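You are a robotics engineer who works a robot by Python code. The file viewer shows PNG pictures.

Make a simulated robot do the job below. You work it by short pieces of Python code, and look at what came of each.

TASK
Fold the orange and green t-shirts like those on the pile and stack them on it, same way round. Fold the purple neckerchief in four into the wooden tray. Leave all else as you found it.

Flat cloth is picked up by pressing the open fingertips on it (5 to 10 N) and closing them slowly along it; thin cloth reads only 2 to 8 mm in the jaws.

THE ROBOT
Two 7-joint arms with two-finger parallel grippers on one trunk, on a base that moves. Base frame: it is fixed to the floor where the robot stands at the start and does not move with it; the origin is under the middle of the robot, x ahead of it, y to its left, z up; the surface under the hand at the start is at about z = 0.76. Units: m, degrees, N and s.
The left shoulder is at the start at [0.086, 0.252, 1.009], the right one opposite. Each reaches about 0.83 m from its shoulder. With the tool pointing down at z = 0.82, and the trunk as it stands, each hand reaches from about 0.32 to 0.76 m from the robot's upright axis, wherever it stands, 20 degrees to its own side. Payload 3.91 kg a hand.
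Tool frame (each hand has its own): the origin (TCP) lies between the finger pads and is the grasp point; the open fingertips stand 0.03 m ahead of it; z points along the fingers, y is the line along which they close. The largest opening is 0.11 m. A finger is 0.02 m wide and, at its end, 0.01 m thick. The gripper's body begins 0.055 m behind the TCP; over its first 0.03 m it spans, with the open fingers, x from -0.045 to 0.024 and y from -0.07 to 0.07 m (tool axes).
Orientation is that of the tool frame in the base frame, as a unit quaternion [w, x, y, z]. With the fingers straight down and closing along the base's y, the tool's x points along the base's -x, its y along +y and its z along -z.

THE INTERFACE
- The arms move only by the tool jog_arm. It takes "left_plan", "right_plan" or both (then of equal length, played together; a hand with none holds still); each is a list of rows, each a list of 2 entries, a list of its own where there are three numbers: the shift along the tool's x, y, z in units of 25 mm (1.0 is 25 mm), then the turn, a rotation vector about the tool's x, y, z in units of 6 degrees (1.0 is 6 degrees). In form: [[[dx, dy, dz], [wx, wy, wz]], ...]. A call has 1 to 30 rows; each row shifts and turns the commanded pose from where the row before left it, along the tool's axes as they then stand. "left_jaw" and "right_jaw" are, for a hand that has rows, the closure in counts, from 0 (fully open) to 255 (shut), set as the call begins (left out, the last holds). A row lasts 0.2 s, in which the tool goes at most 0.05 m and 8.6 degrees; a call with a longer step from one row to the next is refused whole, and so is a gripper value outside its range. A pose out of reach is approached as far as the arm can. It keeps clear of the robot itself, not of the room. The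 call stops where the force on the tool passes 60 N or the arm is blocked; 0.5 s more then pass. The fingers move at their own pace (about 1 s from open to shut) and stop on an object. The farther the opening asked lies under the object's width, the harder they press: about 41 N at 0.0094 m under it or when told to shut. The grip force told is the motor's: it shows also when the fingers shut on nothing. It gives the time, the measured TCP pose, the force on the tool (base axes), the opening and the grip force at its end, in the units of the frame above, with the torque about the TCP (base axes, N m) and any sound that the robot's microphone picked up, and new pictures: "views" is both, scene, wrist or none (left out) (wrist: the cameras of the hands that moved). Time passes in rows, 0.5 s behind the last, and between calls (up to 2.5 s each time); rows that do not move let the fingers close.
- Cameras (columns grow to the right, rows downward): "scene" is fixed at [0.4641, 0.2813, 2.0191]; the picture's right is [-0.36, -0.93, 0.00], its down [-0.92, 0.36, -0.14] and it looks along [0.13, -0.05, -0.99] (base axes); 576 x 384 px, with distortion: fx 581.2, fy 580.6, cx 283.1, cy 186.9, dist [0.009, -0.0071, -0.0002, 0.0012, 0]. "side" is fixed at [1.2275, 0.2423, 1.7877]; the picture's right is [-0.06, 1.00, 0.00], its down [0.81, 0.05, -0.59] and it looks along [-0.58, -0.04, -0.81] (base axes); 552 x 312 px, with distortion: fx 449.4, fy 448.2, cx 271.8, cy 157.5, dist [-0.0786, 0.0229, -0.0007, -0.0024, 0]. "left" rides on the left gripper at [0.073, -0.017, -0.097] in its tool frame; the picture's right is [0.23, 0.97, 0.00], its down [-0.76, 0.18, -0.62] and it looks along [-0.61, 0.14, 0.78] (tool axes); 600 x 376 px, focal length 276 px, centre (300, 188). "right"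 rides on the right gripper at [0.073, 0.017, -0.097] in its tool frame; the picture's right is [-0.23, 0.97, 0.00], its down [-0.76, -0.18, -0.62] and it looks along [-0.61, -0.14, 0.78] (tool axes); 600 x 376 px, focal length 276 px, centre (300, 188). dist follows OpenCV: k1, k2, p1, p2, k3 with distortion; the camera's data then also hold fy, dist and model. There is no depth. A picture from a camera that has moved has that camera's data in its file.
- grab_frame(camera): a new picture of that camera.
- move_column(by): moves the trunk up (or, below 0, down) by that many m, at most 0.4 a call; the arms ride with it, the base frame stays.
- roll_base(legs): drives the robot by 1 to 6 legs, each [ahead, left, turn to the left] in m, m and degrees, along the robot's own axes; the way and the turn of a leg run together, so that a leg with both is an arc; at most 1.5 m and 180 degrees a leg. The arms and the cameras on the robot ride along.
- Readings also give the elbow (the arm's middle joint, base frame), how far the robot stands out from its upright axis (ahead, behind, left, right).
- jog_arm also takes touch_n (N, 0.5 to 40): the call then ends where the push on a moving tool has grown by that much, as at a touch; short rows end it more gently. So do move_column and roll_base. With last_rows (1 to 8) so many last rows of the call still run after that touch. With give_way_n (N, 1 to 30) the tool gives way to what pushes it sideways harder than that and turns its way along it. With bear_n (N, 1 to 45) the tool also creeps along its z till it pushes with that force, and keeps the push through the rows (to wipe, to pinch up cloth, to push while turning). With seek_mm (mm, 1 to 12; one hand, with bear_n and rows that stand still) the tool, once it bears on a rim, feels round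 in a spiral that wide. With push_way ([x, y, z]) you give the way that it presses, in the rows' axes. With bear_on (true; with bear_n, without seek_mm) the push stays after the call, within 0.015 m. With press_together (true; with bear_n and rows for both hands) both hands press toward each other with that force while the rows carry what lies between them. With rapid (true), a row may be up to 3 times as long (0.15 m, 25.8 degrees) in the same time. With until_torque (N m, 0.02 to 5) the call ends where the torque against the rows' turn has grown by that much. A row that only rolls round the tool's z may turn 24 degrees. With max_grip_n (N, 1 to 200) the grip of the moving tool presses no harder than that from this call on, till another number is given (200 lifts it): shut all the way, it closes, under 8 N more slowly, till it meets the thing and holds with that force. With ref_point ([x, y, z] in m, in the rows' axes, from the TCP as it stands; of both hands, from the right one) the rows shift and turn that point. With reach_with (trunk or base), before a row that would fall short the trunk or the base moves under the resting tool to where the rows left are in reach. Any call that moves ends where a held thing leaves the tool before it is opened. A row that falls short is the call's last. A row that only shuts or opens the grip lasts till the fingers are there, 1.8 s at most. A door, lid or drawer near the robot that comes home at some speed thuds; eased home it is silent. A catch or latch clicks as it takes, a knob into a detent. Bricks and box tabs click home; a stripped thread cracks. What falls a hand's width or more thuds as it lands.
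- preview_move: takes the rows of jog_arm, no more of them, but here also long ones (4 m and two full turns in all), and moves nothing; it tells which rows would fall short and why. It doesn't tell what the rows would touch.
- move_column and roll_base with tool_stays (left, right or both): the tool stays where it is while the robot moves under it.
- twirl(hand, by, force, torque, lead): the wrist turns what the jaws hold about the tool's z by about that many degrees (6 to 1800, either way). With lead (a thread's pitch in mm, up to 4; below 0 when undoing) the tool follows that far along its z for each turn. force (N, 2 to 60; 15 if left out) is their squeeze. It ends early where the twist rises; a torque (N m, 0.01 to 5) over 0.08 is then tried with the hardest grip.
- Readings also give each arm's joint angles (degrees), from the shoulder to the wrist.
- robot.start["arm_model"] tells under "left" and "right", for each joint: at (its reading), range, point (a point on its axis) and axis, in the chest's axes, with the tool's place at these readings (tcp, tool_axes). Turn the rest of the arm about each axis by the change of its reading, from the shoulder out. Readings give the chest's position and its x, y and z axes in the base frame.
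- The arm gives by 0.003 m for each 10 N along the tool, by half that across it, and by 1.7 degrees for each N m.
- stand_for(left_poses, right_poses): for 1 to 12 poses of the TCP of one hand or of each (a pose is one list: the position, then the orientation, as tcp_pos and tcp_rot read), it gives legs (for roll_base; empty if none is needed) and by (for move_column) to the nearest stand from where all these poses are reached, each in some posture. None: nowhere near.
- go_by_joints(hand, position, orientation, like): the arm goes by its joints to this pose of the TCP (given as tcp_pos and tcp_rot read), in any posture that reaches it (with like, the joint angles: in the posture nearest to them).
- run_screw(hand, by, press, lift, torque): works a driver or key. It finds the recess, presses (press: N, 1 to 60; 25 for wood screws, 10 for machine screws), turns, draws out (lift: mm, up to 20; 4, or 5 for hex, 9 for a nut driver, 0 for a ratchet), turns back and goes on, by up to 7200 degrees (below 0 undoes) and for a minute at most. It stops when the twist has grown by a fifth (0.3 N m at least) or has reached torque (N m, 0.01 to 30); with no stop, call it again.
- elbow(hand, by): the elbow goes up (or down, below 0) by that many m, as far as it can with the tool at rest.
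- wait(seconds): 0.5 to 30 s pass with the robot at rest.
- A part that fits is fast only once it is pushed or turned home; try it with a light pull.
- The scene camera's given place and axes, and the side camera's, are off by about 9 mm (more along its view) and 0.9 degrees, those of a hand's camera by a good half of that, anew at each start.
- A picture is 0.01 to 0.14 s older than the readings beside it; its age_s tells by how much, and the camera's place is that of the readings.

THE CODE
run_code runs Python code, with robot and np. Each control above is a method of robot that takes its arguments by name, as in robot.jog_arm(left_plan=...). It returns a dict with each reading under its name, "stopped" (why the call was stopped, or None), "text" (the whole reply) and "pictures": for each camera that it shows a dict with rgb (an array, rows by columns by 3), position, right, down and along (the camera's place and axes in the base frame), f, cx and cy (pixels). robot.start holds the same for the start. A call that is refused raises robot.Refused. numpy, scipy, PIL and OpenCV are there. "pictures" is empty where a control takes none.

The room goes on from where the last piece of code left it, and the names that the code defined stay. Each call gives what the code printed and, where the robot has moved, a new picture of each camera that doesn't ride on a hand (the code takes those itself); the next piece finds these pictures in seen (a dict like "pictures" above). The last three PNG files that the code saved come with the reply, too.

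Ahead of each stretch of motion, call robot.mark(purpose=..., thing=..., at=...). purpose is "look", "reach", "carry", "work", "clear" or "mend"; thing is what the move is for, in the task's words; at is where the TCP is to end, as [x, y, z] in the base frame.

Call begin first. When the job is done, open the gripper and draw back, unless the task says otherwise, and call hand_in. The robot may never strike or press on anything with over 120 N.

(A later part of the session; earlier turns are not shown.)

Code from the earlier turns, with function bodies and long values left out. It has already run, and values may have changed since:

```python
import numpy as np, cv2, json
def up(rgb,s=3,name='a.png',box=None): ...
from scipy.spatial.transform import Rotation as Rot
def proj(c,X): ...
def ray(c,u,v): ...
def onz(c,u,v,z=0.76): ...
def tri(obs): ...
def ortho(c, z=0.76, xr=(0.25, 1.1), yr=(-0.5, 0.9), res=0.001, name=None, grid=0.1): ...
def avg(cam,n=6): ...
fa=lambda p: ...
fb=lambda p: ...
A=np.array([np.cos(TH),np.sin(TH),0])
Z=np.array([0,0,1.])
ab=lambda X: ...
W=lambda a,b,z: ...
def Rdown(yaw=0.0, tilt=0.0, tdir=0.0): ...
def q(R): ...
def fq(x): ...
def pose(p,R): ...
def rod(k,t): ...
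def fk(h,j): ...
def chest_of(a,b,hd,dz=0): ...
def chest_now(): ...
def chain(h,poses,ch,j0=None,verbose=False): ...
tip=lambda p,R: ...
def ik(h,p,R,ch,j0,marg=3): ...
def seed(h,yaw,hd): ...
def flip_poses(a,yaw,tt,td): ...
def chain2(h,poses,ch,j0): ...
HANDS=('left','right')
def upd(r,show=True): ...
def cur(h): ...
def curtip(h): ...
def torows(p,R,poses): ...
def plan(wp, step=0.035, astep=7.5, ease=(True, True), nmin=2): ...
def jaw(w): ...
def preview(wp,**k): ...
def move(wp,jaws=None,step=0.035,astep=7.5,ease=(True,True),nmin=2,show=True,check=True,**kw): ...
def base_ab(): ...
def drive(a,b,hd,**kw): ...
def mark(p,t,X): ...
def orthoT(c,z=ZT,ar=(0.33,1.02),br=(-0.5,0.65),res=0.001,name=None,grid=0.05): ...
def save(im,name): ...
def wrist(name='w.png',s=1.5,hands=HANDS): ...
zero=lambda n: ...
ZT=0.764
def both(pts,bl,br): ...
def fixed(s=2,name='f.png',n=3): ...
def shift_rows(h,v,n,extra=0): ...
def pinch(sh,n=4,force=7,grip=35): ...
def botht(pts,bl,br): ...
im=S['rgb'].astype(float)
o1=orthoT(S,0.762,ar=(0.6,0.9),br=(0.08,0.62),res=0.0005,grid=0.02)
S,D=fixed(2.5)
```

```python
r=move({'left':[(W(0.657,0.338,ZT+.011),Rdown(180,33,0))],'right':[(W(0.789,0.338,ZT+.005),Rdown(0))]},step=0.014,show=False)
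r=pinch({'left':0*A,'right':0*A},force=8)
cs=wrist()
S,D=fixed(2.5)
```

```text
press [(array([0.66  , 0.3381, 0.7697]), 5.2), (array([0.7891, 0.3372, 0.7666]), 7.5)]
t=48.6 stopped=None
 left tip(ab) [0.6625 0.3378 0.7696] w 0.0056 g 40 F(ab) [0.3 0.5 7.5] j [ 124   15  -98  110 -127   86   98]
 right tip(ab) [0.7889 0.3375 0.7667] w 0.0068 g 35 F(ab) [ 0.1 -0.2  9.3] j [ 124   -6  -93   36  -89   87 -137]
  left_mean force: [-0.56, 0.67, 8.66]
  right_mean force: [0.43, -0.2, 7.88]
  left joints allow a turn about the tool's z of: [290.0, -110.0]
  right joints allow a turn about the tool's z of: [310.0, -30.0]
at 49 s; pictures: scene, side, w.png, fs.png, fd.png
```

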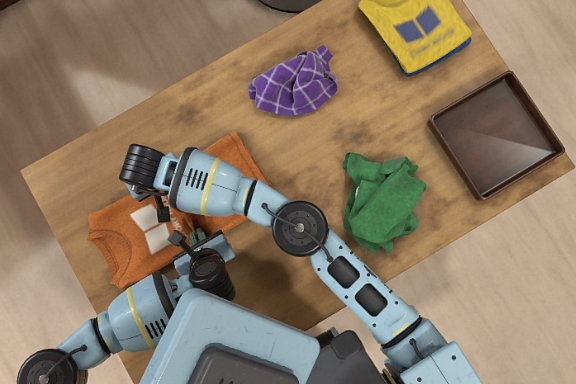

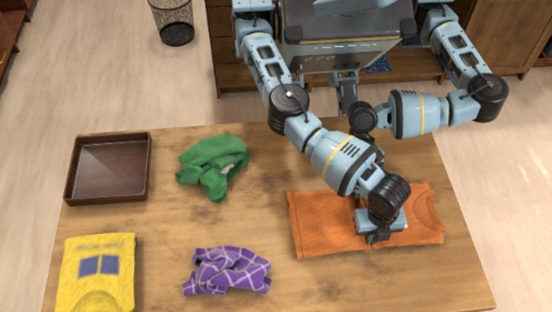

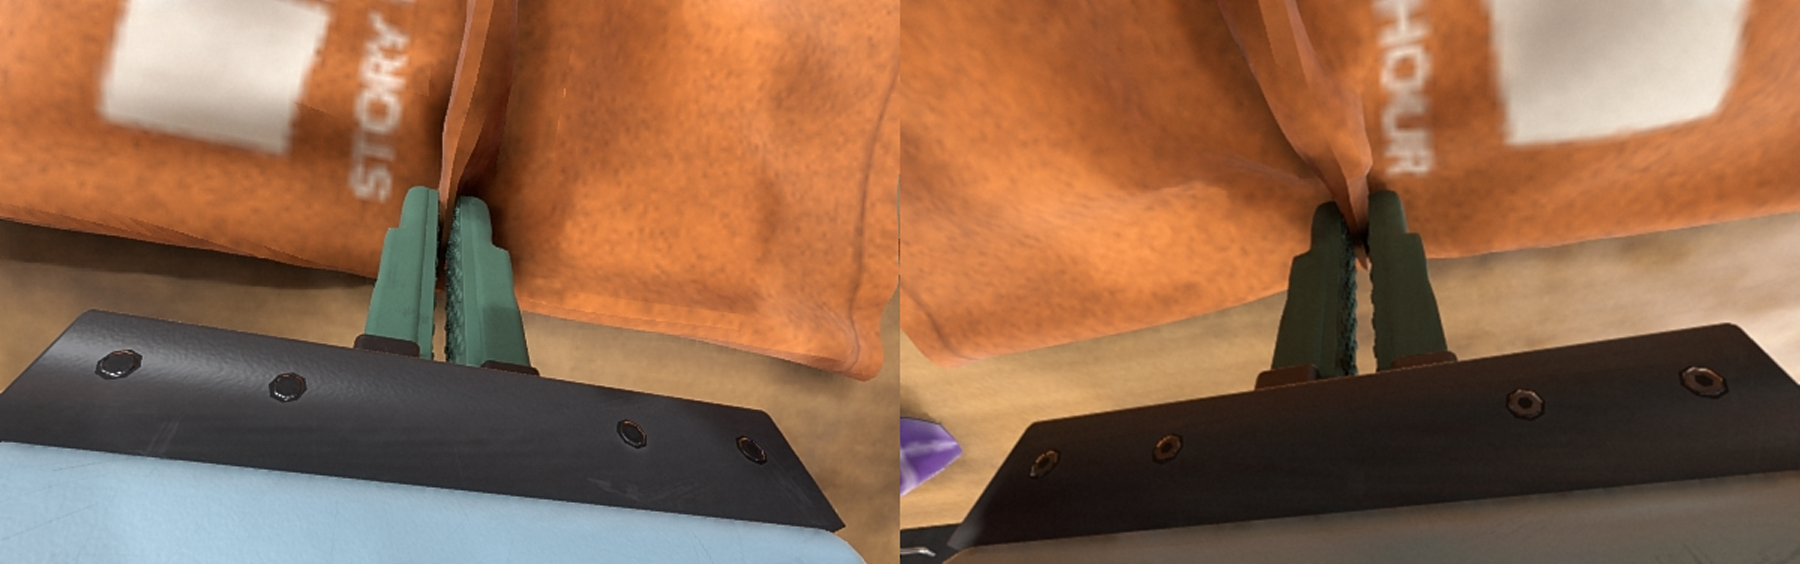

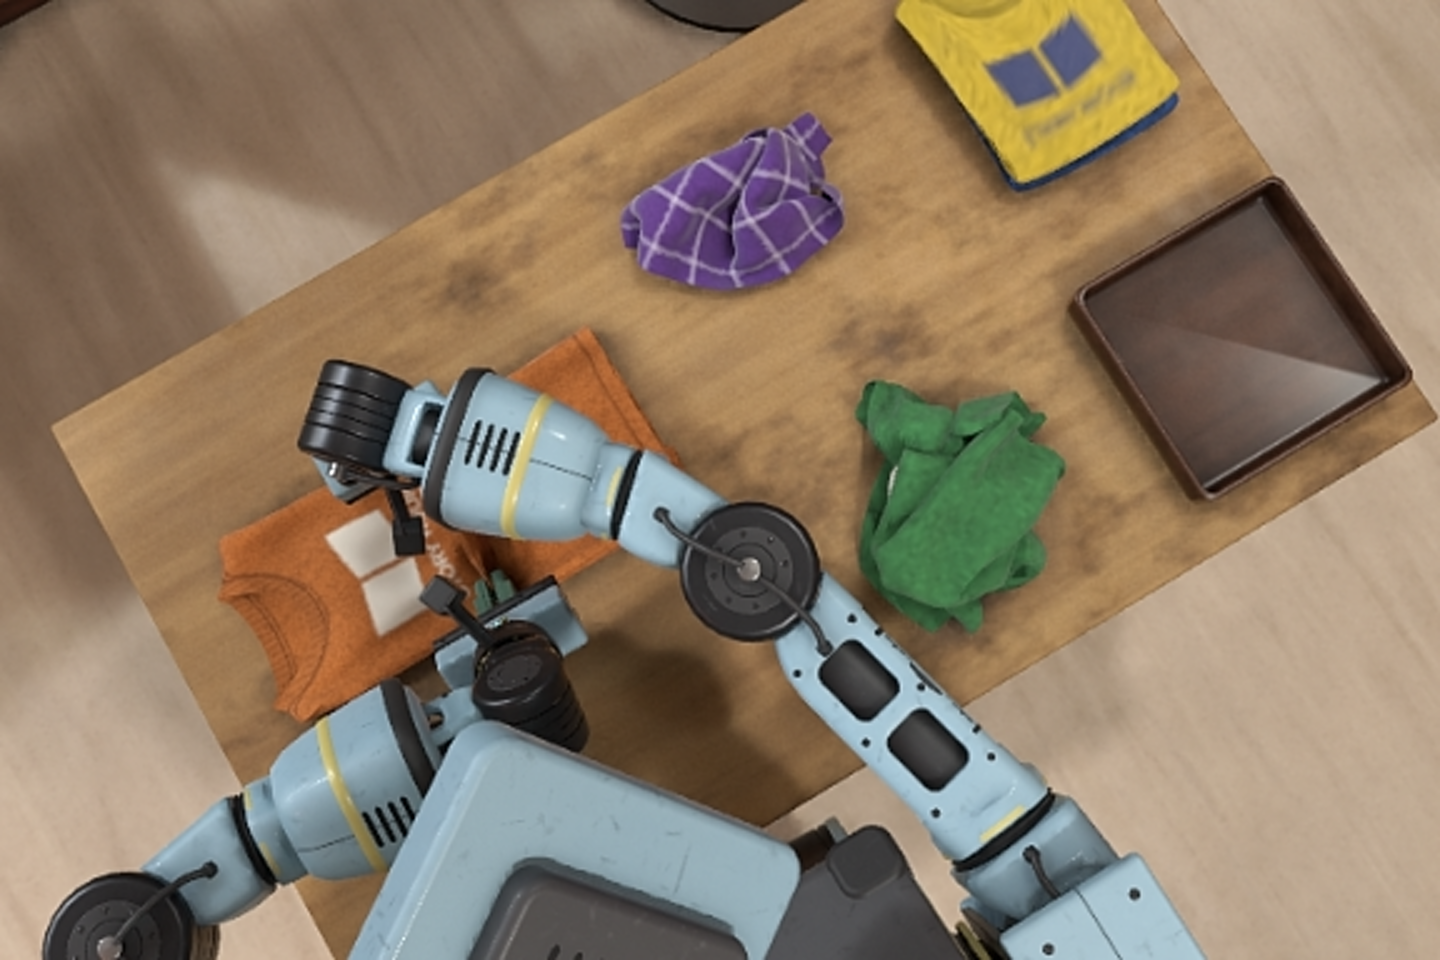

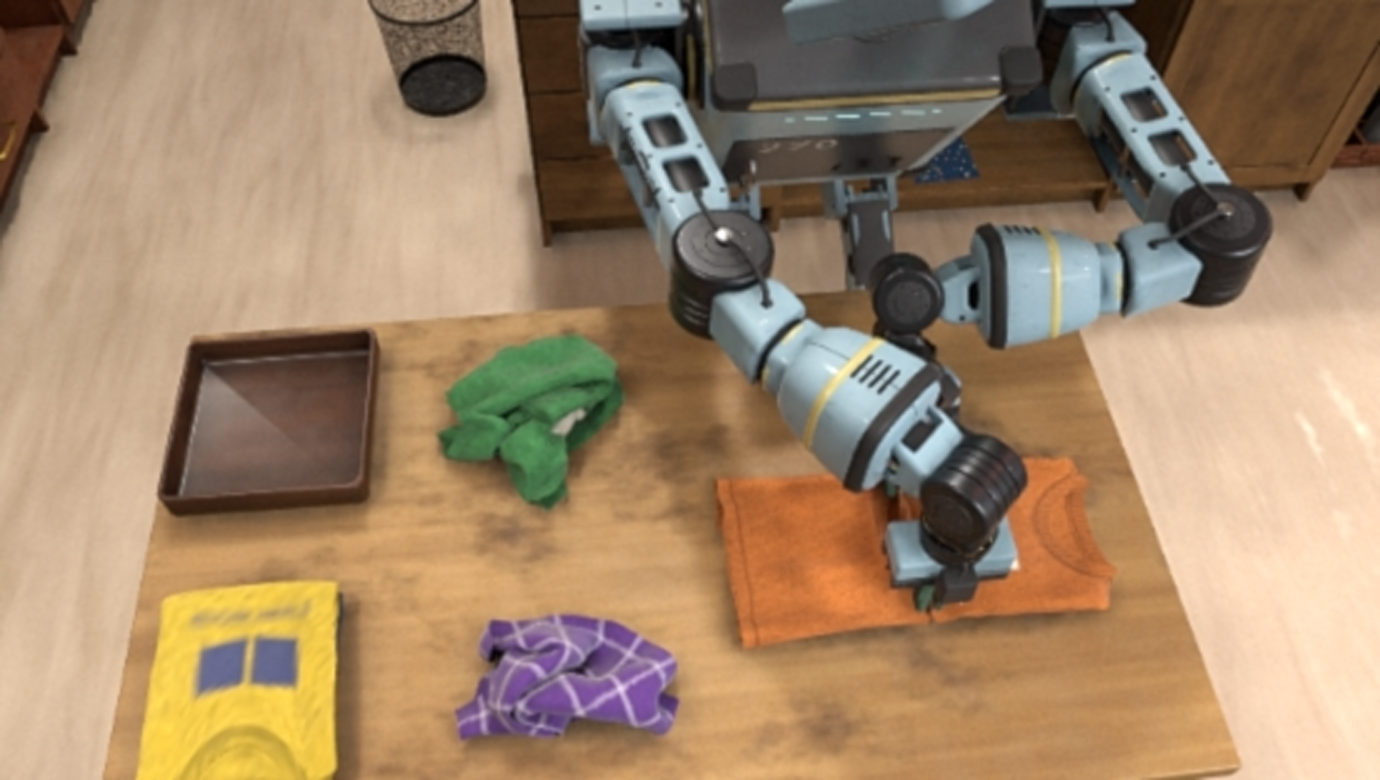

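```python
def pair(c,phi,tau,d,tl=33,tr=0):
    # c: middle of the held line (a,b,z); phi: turn of the line about the vertical (0: left near, right far); tau: lean about the line
    G=Rot.from_euler('z',phi,degrees=True)*Rot.from_rotvec(A*np.radians(tau))
    return (W(*c)+G.apply(-d/2*A)+0.003*Z,G*Rdown(180,tl,0)),(W(*c)+G.apply(d/2*A),G*Rdown(0,tr,180))
def pairs(L):
    x=[pair(*l) for l in L];return {'left':[v[0] for v in x],'right':[v[1] for v in x]}
d0=0.130
wp=pairs([((0.724,0.338,ZT+0.06),0,3,d0),((0.718,0.336,ZT+0.19),-5,15,d0,31,2),((0.72,0.33,ZT+0.27),-45,22,d0,27,8),((0.72,0.334,ZT+0.29),-90,25,d0,22,16)])
preview(wp,step=0.022,astep=6)
mark('carry','orange t-shirt',W(0.72,0.334,ZT+0.32))
r=move(wp,step=0.022,astep=6)
cs=wrist()
S,D=fixed(2.5)
```

```text
rows 24 every row is in reach
t=53.9 stopped=None
 left tip(ab) [0.7224 0.3993 1.0516] w 0.0054 g 39 F(ab) [-0.4 -0.1 -0.5] j [141  29 -73  90 -86  84 -30]
 right tip(ab) [0.7223 0.2695 1.0506] w 0.0063 g 33 F(ab) [0.5 0.3 0. ] j [148  28 -82  90 -84  84 -28]
  left joints allow a turn about the tool's z of: [140.0, -200.0]
  right joints allow a turn about the tool's z of: [200.0, -140.0]
at 55 s; pictures: scene, side, w.png, fs.png, fd.png
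```

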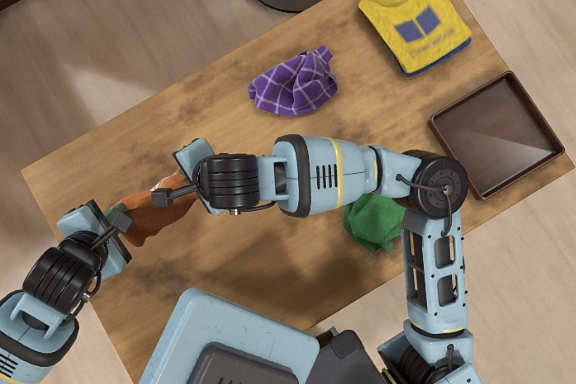

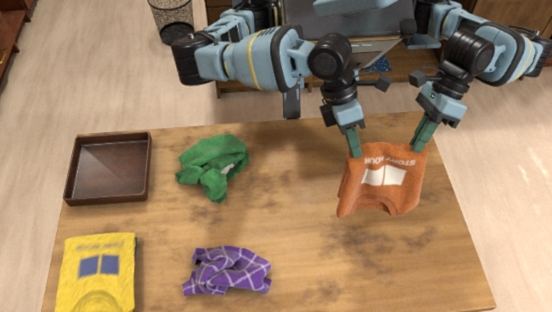

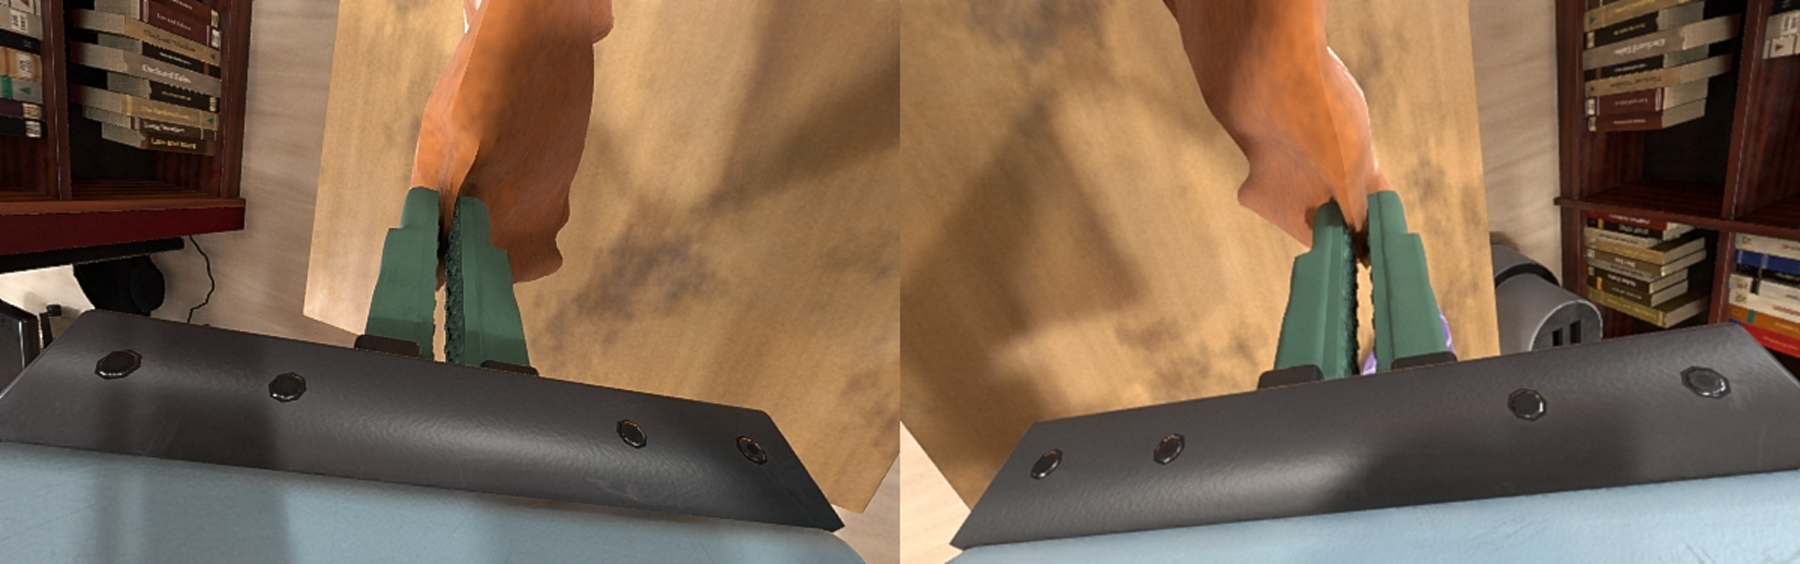

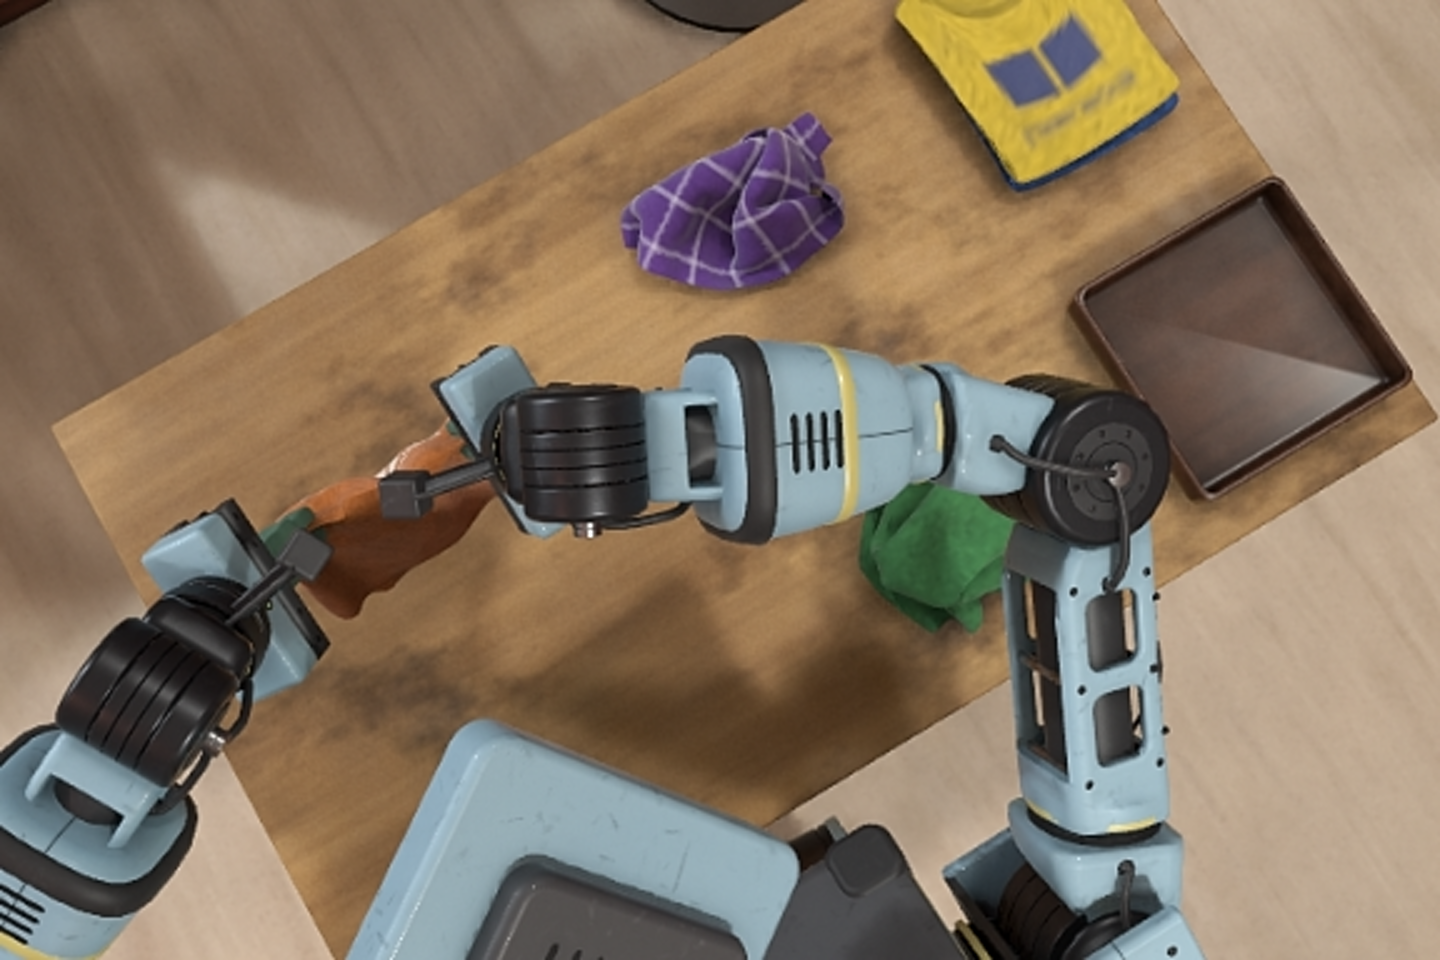

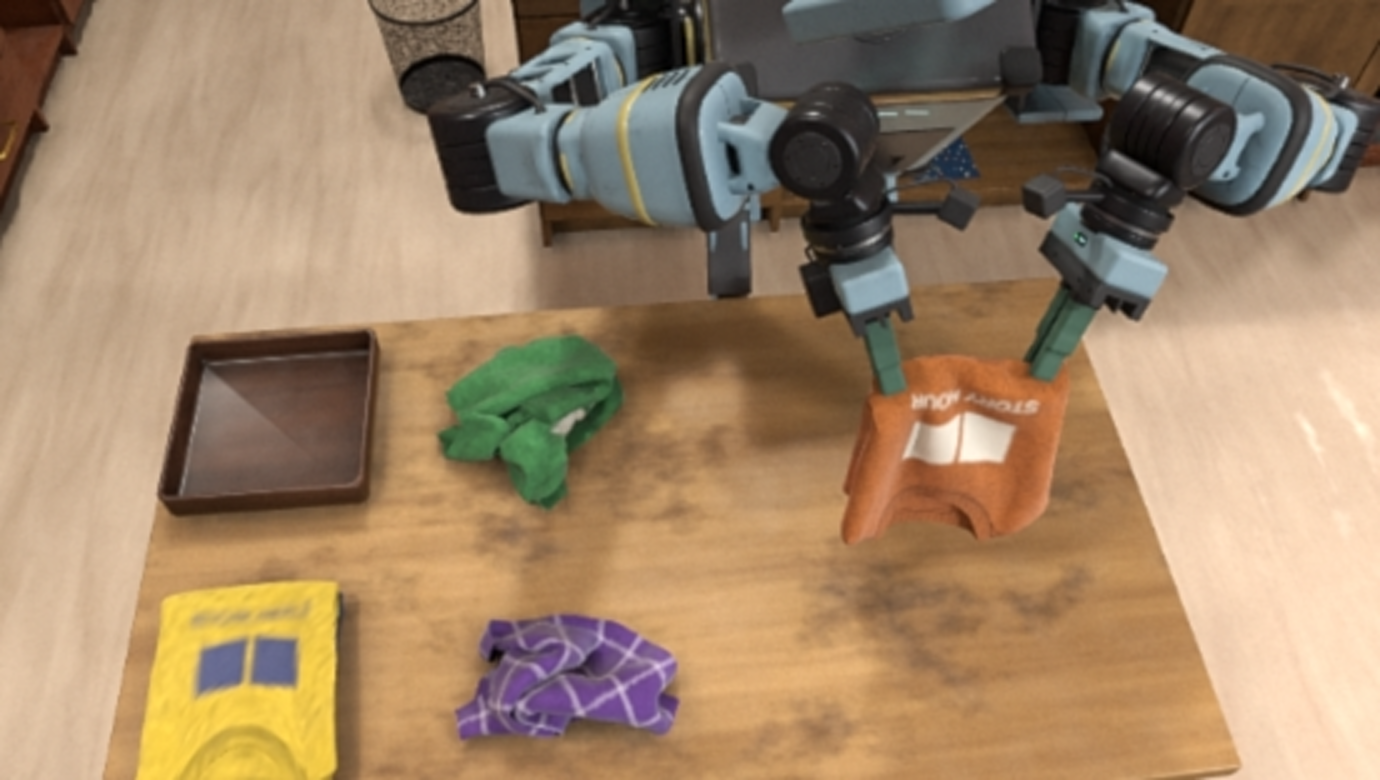

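```python
print(ab(onz(D,177,38,0.0)))
mark('carry','orange t-shirt',W(0.78,-0.322,ZT+0.32))
r=drive(0.19,-0.322,0)
cs=wrist()
S,D=fixed(2.5)
```

```text
[-0.99208757 -0.32878948  0.        ]
t=64.2 stopped=stopped in leg 1: the robot was blocked (the scanner: something stands in the base's way); the commanded pose is now the measured one
 left tip(ab) [ 0.7697 -0.1602  1.0516] w 0.0054 g 40 F(ab) [-0.2  0.  -0.4] j [142  29 -73  90 -86  84 -30]
 right tip(ab) [ 0.7674 -0.2897  1.0507] w 0.0063 g 33 F(ab) [ 0.   0.3 -0.3] j [148  28 -82  90 -84  84 -28]
  stops so far: 1
  stopped in leg 1: the robot was blocked (the scanner: something stands in the base's way); the commanded pose is now the measured one
base [ 0.171 -0.215 -0.5  ] [0.62, 0.32, 0.46, 0.45]
at 64 s; pictures: scene, side, w.png, fs.png, fd.png
```

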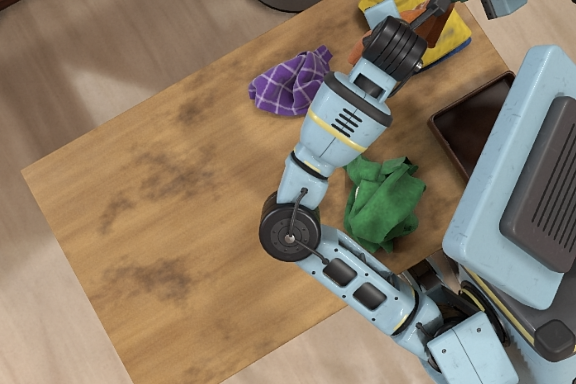

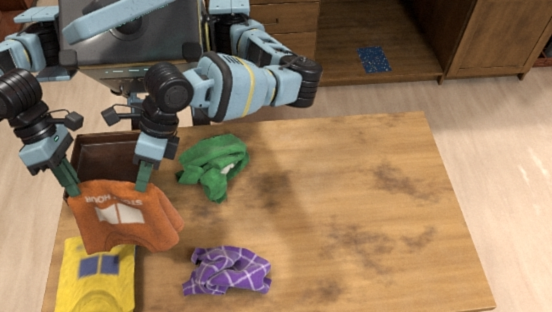

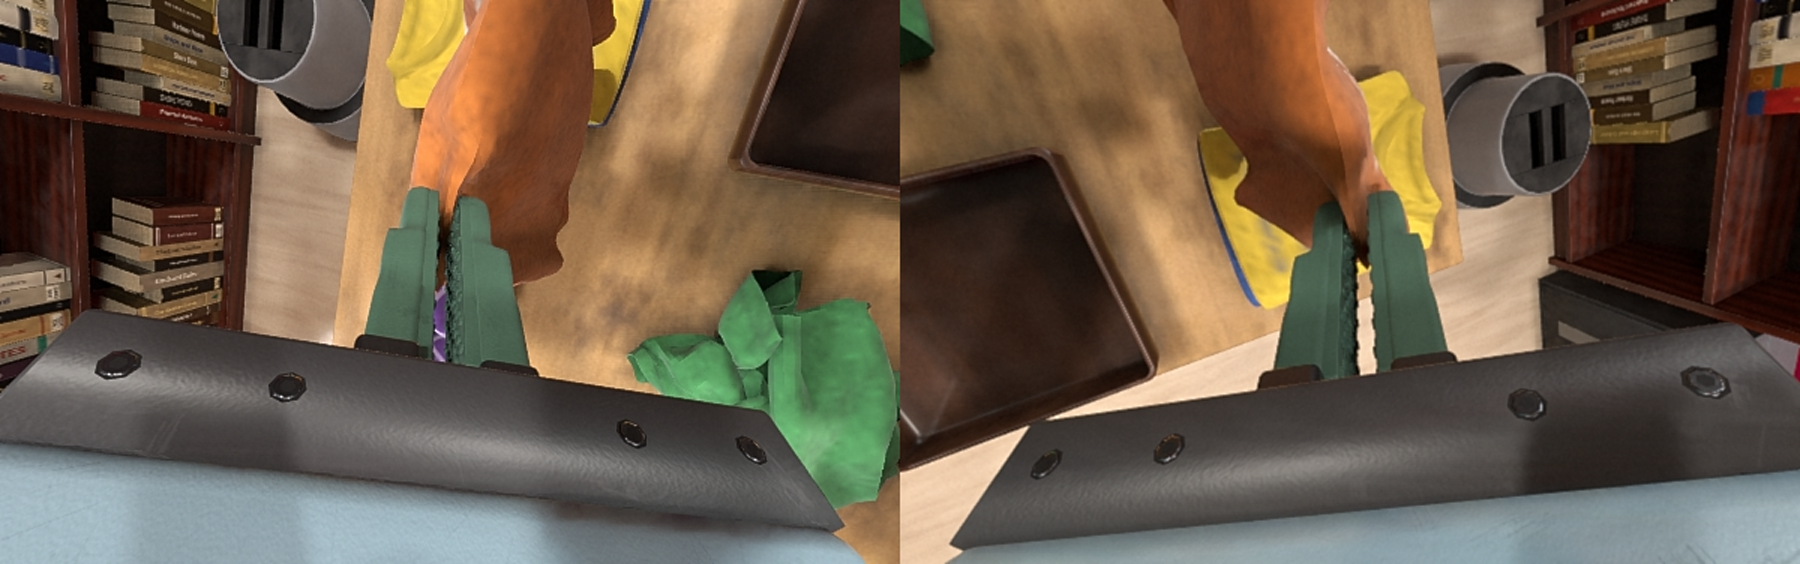

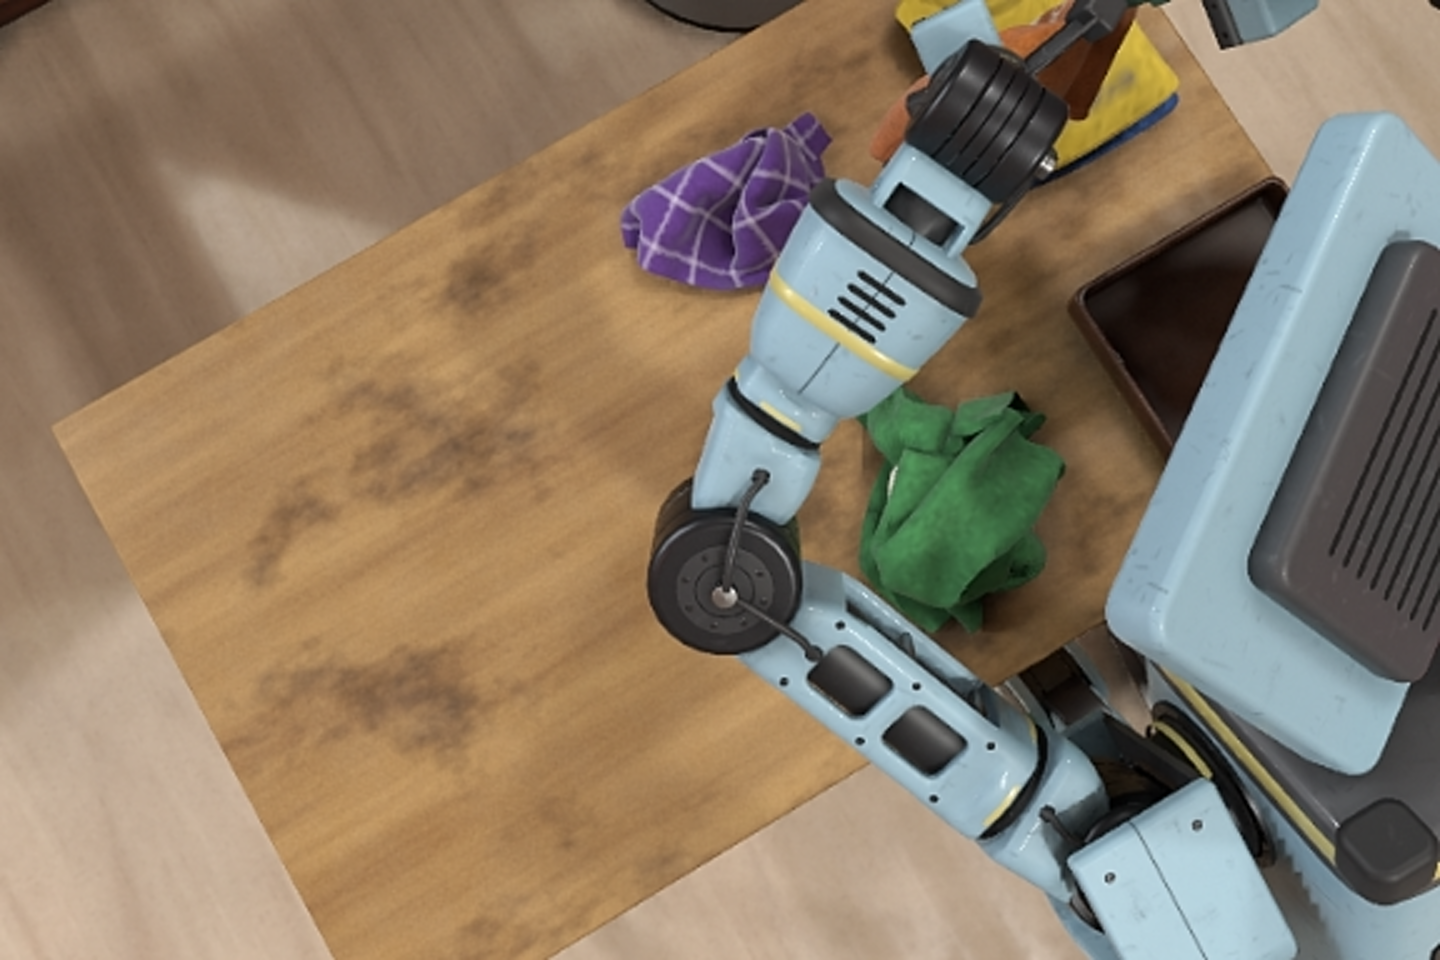

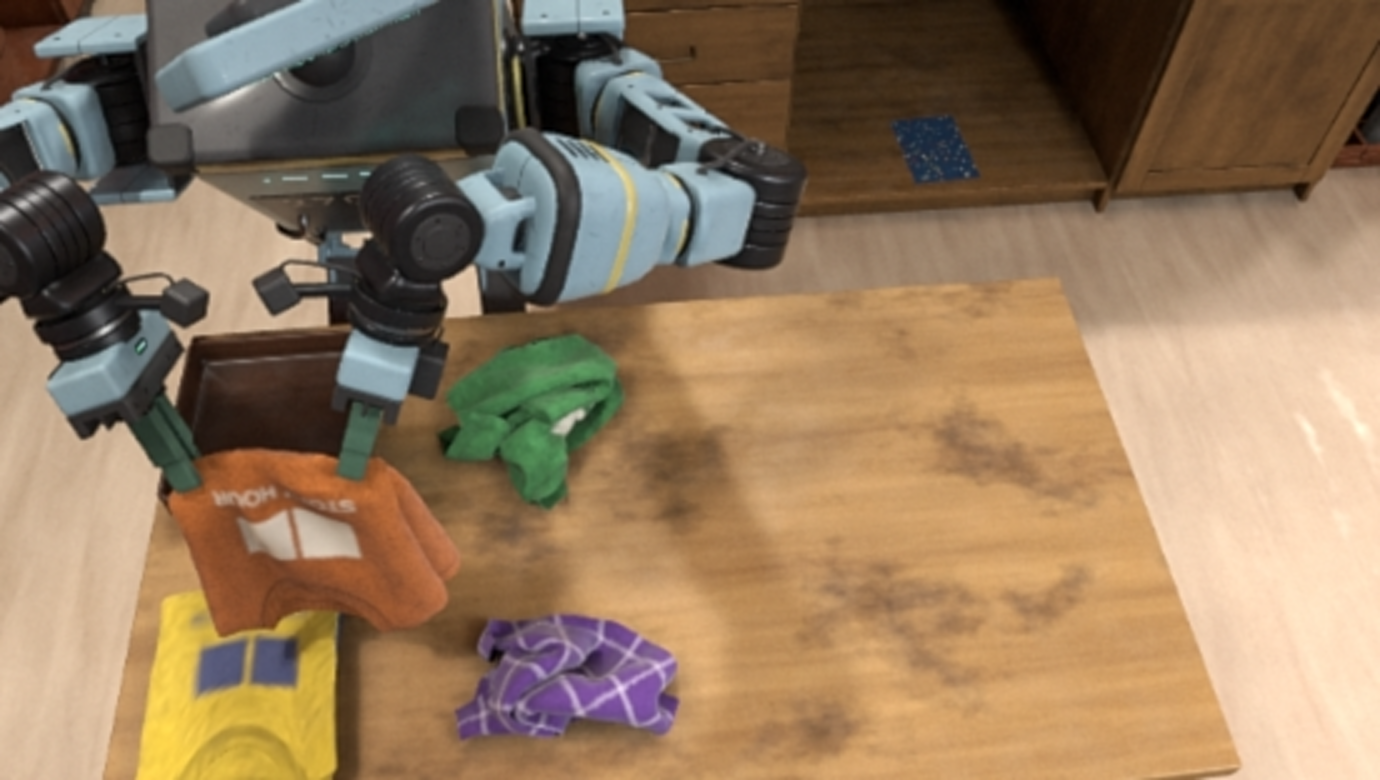

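```python
D=avg('side',6);S=avg('scene',6)
up(D['rgb'],8,'a.png',(45,160,205,275))
up(np.hstack([cs['left']['rgb'][:260,180:480],cs['right']['rgb'][:260,120:420]]),3,'w.png')
save(np.hstack([orthoT(cs[h],0.80,ar=(0.68,1.0),br=(-0.47,-0.1),res=0.0005,grid=0.02) for h in HANDS]),'o.png')
```

```text
at 64 s; pictures: a.png, w.png, o.png
```

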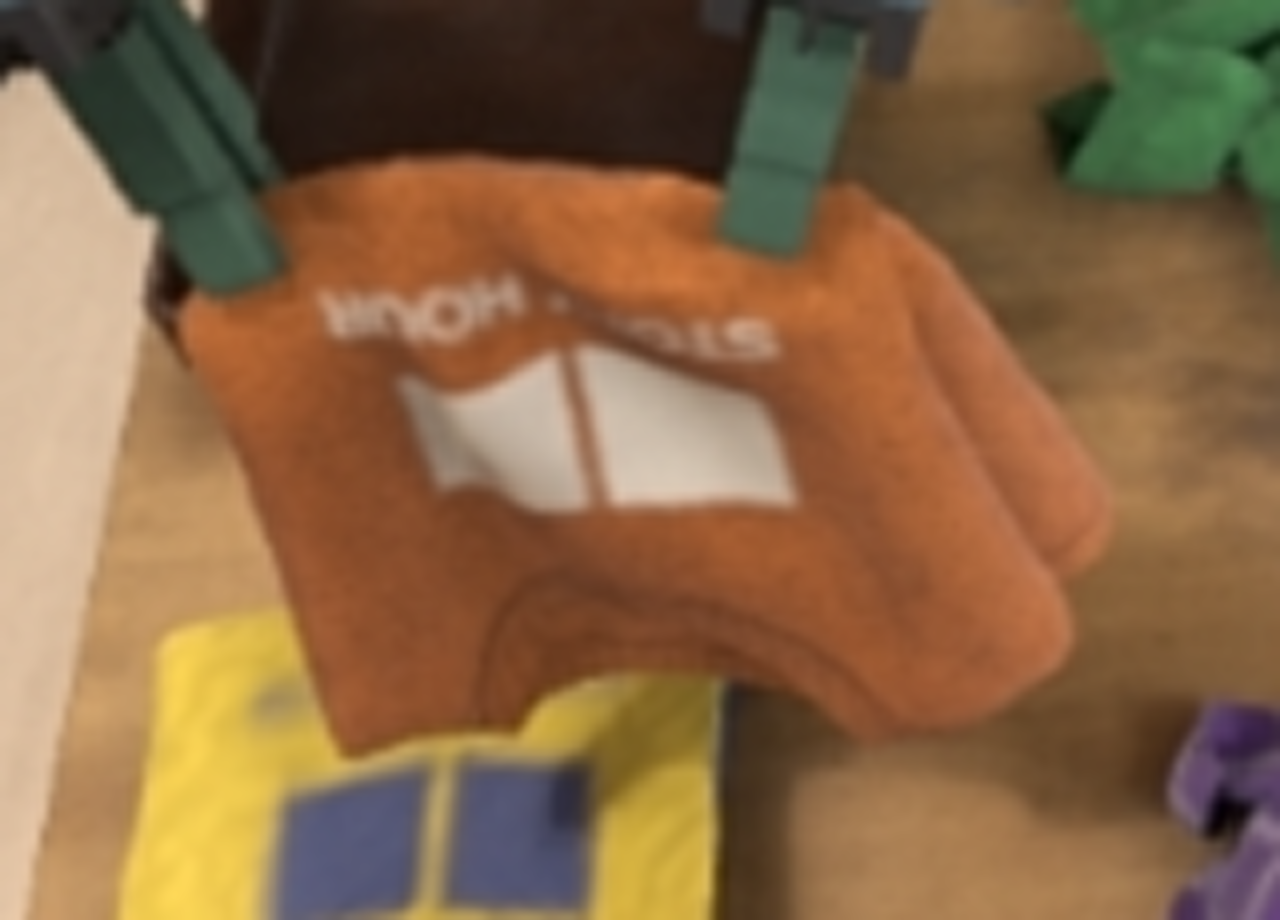

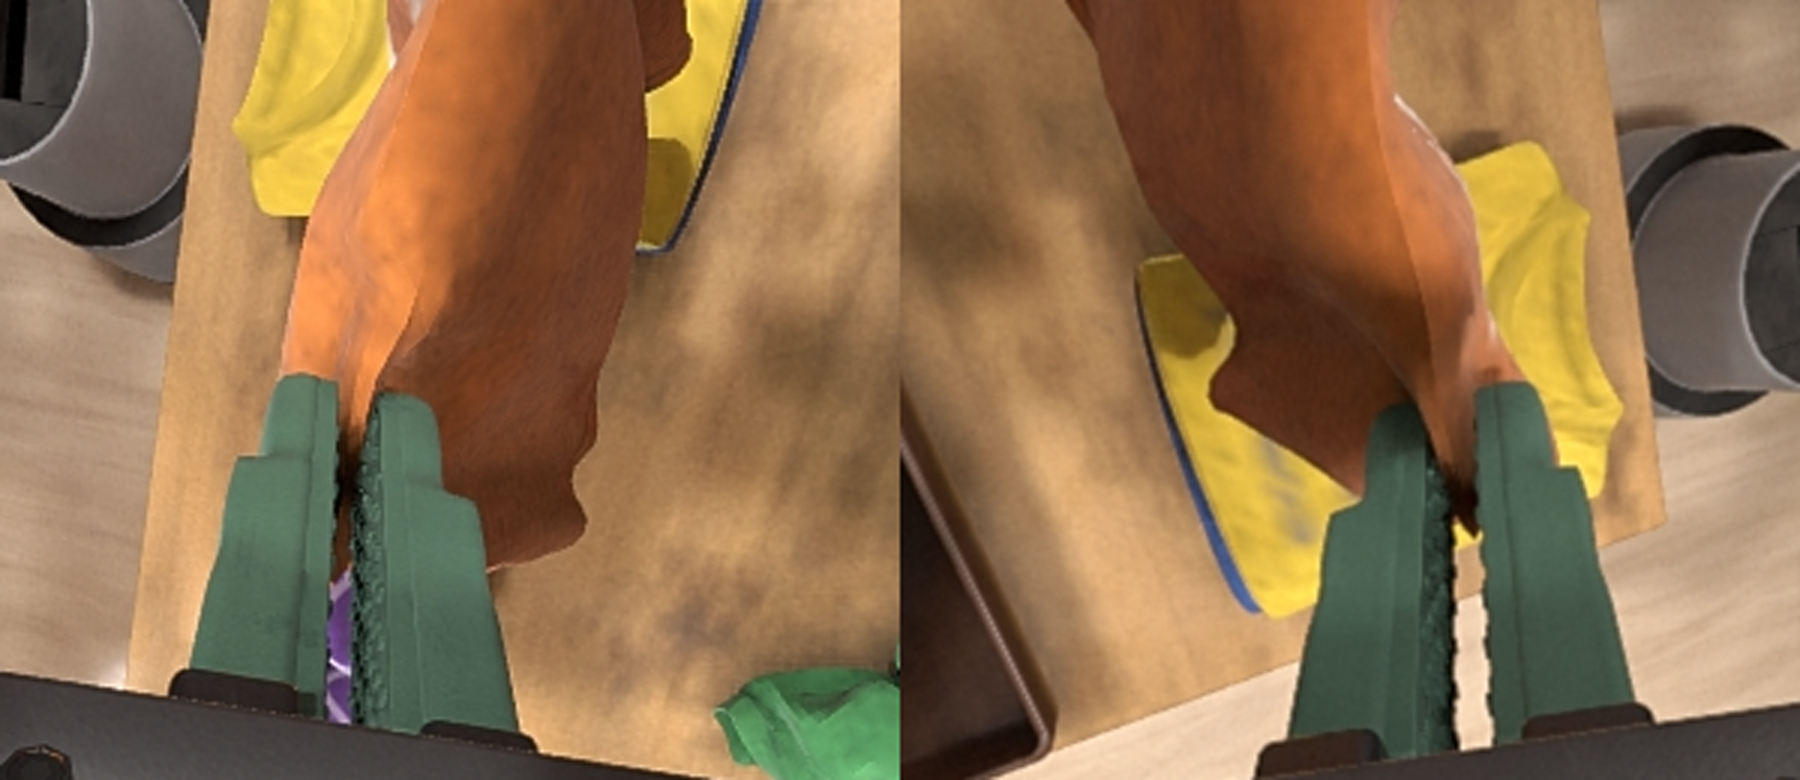

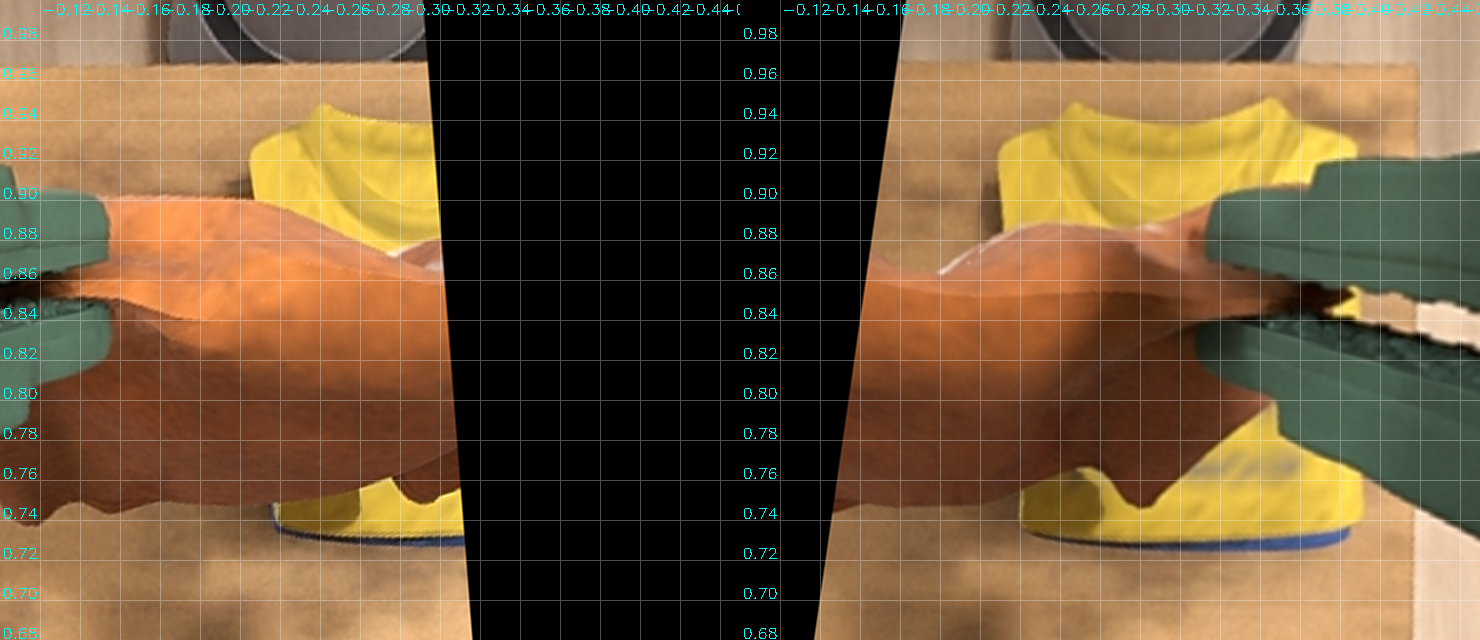

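```python
def ona(c,u,v,a):
    d=ray(c,u,v);return c['position']+d*(a-c['position']@A)/(d@A)
f8=lambda p,o=(45,160):(np.array(p)+.5)/8-.5+o
for k,p in {'tipR':(235,290),'tipL':(760,255),'shR':(345,755),'colR':(520,735),'colL':(870,742),'shL':(1072,630),'hemL':(1112,510),'topL':(855,187),'topR':(180,320)}.items():
    print(k,[ab(ona(D,*f8(p),a)).round(3).tolist() for a in (0.73,0.75,0.77,0.79)])
print(tri([(cs['left'],180+585/3,530/3),(D,*f8((1112,510)))]))
ZP=0.803
def lay(zp,bc,a0=0.745):
    return pairs([((0.90,bc+0.02,zp+0.245),-90,36,d0,22,16),((0.955,bc,zp+0.215),-89,45,d0,22,16),((0.925,bc,zp+0.18),-89,42,d0,22,16),((0.84,bc,zp+0.10),-89,38,d0,22,16),((a0+0.035,bc,zp+0.045),-89,38,d0,22,16),((a0,bc,zp+0.018),-89,40,d0,22,16)])
preview(lay(ZP,-0.325),step=0.022)
```

```text
tipR [[0.73, -0.325, 0.979], [0.75, -0.311, 1.01], [0.77, -0.296, 1.041], [0.79, -0.282, 1.072]]
tipL [[0.73, -0.186, 0.977], [0.75, -0.177, 1.008], [0.77, -0.168, 1.039], [0.79, -0.159, 1.07]]
shR [[0.73, -0.392, 0.69], [0.75, -0.375, 0.733], [0.77, -0.358, 0.775], [0.79, -0.341, 0.817]]
colR [[0.73, -0.333, 0.696], [0.75, -0.318, 0.738], [0.77, -0.303, 0.78], [0.79, -0.289, 0.822]]
colL [[0.73, -0.223, 0.67], [0.75, -0.213, 0.713], [0.77, -0.202, 0.756], [0.79, -0.192, 0.799]]
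shL [[0.73, -0.143, 0.742], [0.75, -0.136, 0.782], [0.77, -0.129, 0.822], [0.79, -0.121, 0.862]]
hemL [[0.73, -0.118, 0.82], [0.75, -0.112, 0.857], [0.77, -0.105, 0.894], [0.79, -0.099, 0.932]]
topL [[0.73, -0.155, 1.006], [0.75, -0.147, 1.036], [0.77, -0.139, 1.066], [0.79, -0.131, 1.096]]
topR [[0.73, -0.344, 0.966], [0.75, -0.329, 0.998], [0.77, -0.314, 1.029], [0.79, -0.299, 1.061]]
(array([ 0.74434964, -0.00099123,  0.82831957]), [0.0009693530428351363, 0.0009693530428351363])
rows 25 every row is in reach
at 64 s; pictures: scene, side
```

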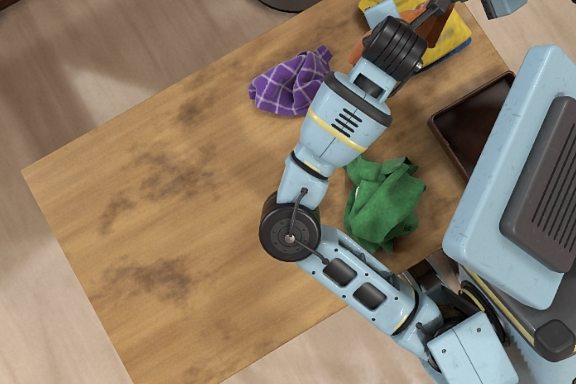

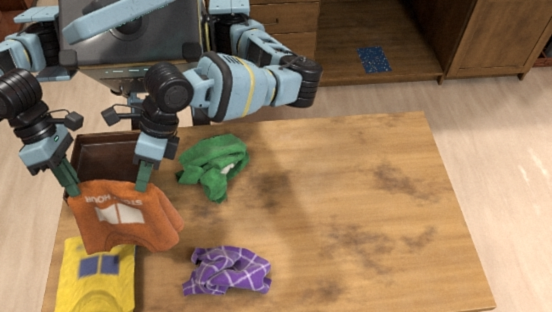

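```python
def lay(zp,bc,a0=0.747):
    return pairs([((0.90,bc+0.025,zp+0.25),-90,38,d0,22,16),((0.98,bc+0.003,zp+0.22),-89,50,d0,22,16),((0.945,bc+0.002,zp+0.185),-89,47,d0,22,16),((0.853,bc,zp+0.10),-89,40,d0,22,16),((a0+0.04,bc,zp+0.048),-89,38,d0,22,16),((a0,bc,zp+0.02),-89,38,d0,22,16)])
mark('carry','orange t-shirt',W(0.73,-0.324,ZP+0.04))
r=move(lay(ZP,-0.324),step=0.022)
cs=wrist()
S,D=fixed(2.5)
```

```text
t=69.8 stopped=None
 left tip(ab) [ 0.7455 -0.258   0.8259] w 0.0053 g 39 F(ab) [-0.  -0.2  0. ] j [ 123   22  -92  110 -132   67    1]
 right tip(ab) [ 0.7483 -0.3892  0.8226] w 0.0061 g 32 F(ab) [0.4 0.1 0.3] j [ 124   55  -93  123 -123   58  -19]
  left joints allow a turn about the tool's z of: [230.0, -220.0]
  right joints allow a turn about the tool's z of: [250.0, -180.0]
  stops so far: 1
at 71 s; pictures: scene, side, w.png, fs.png, fd.png
```

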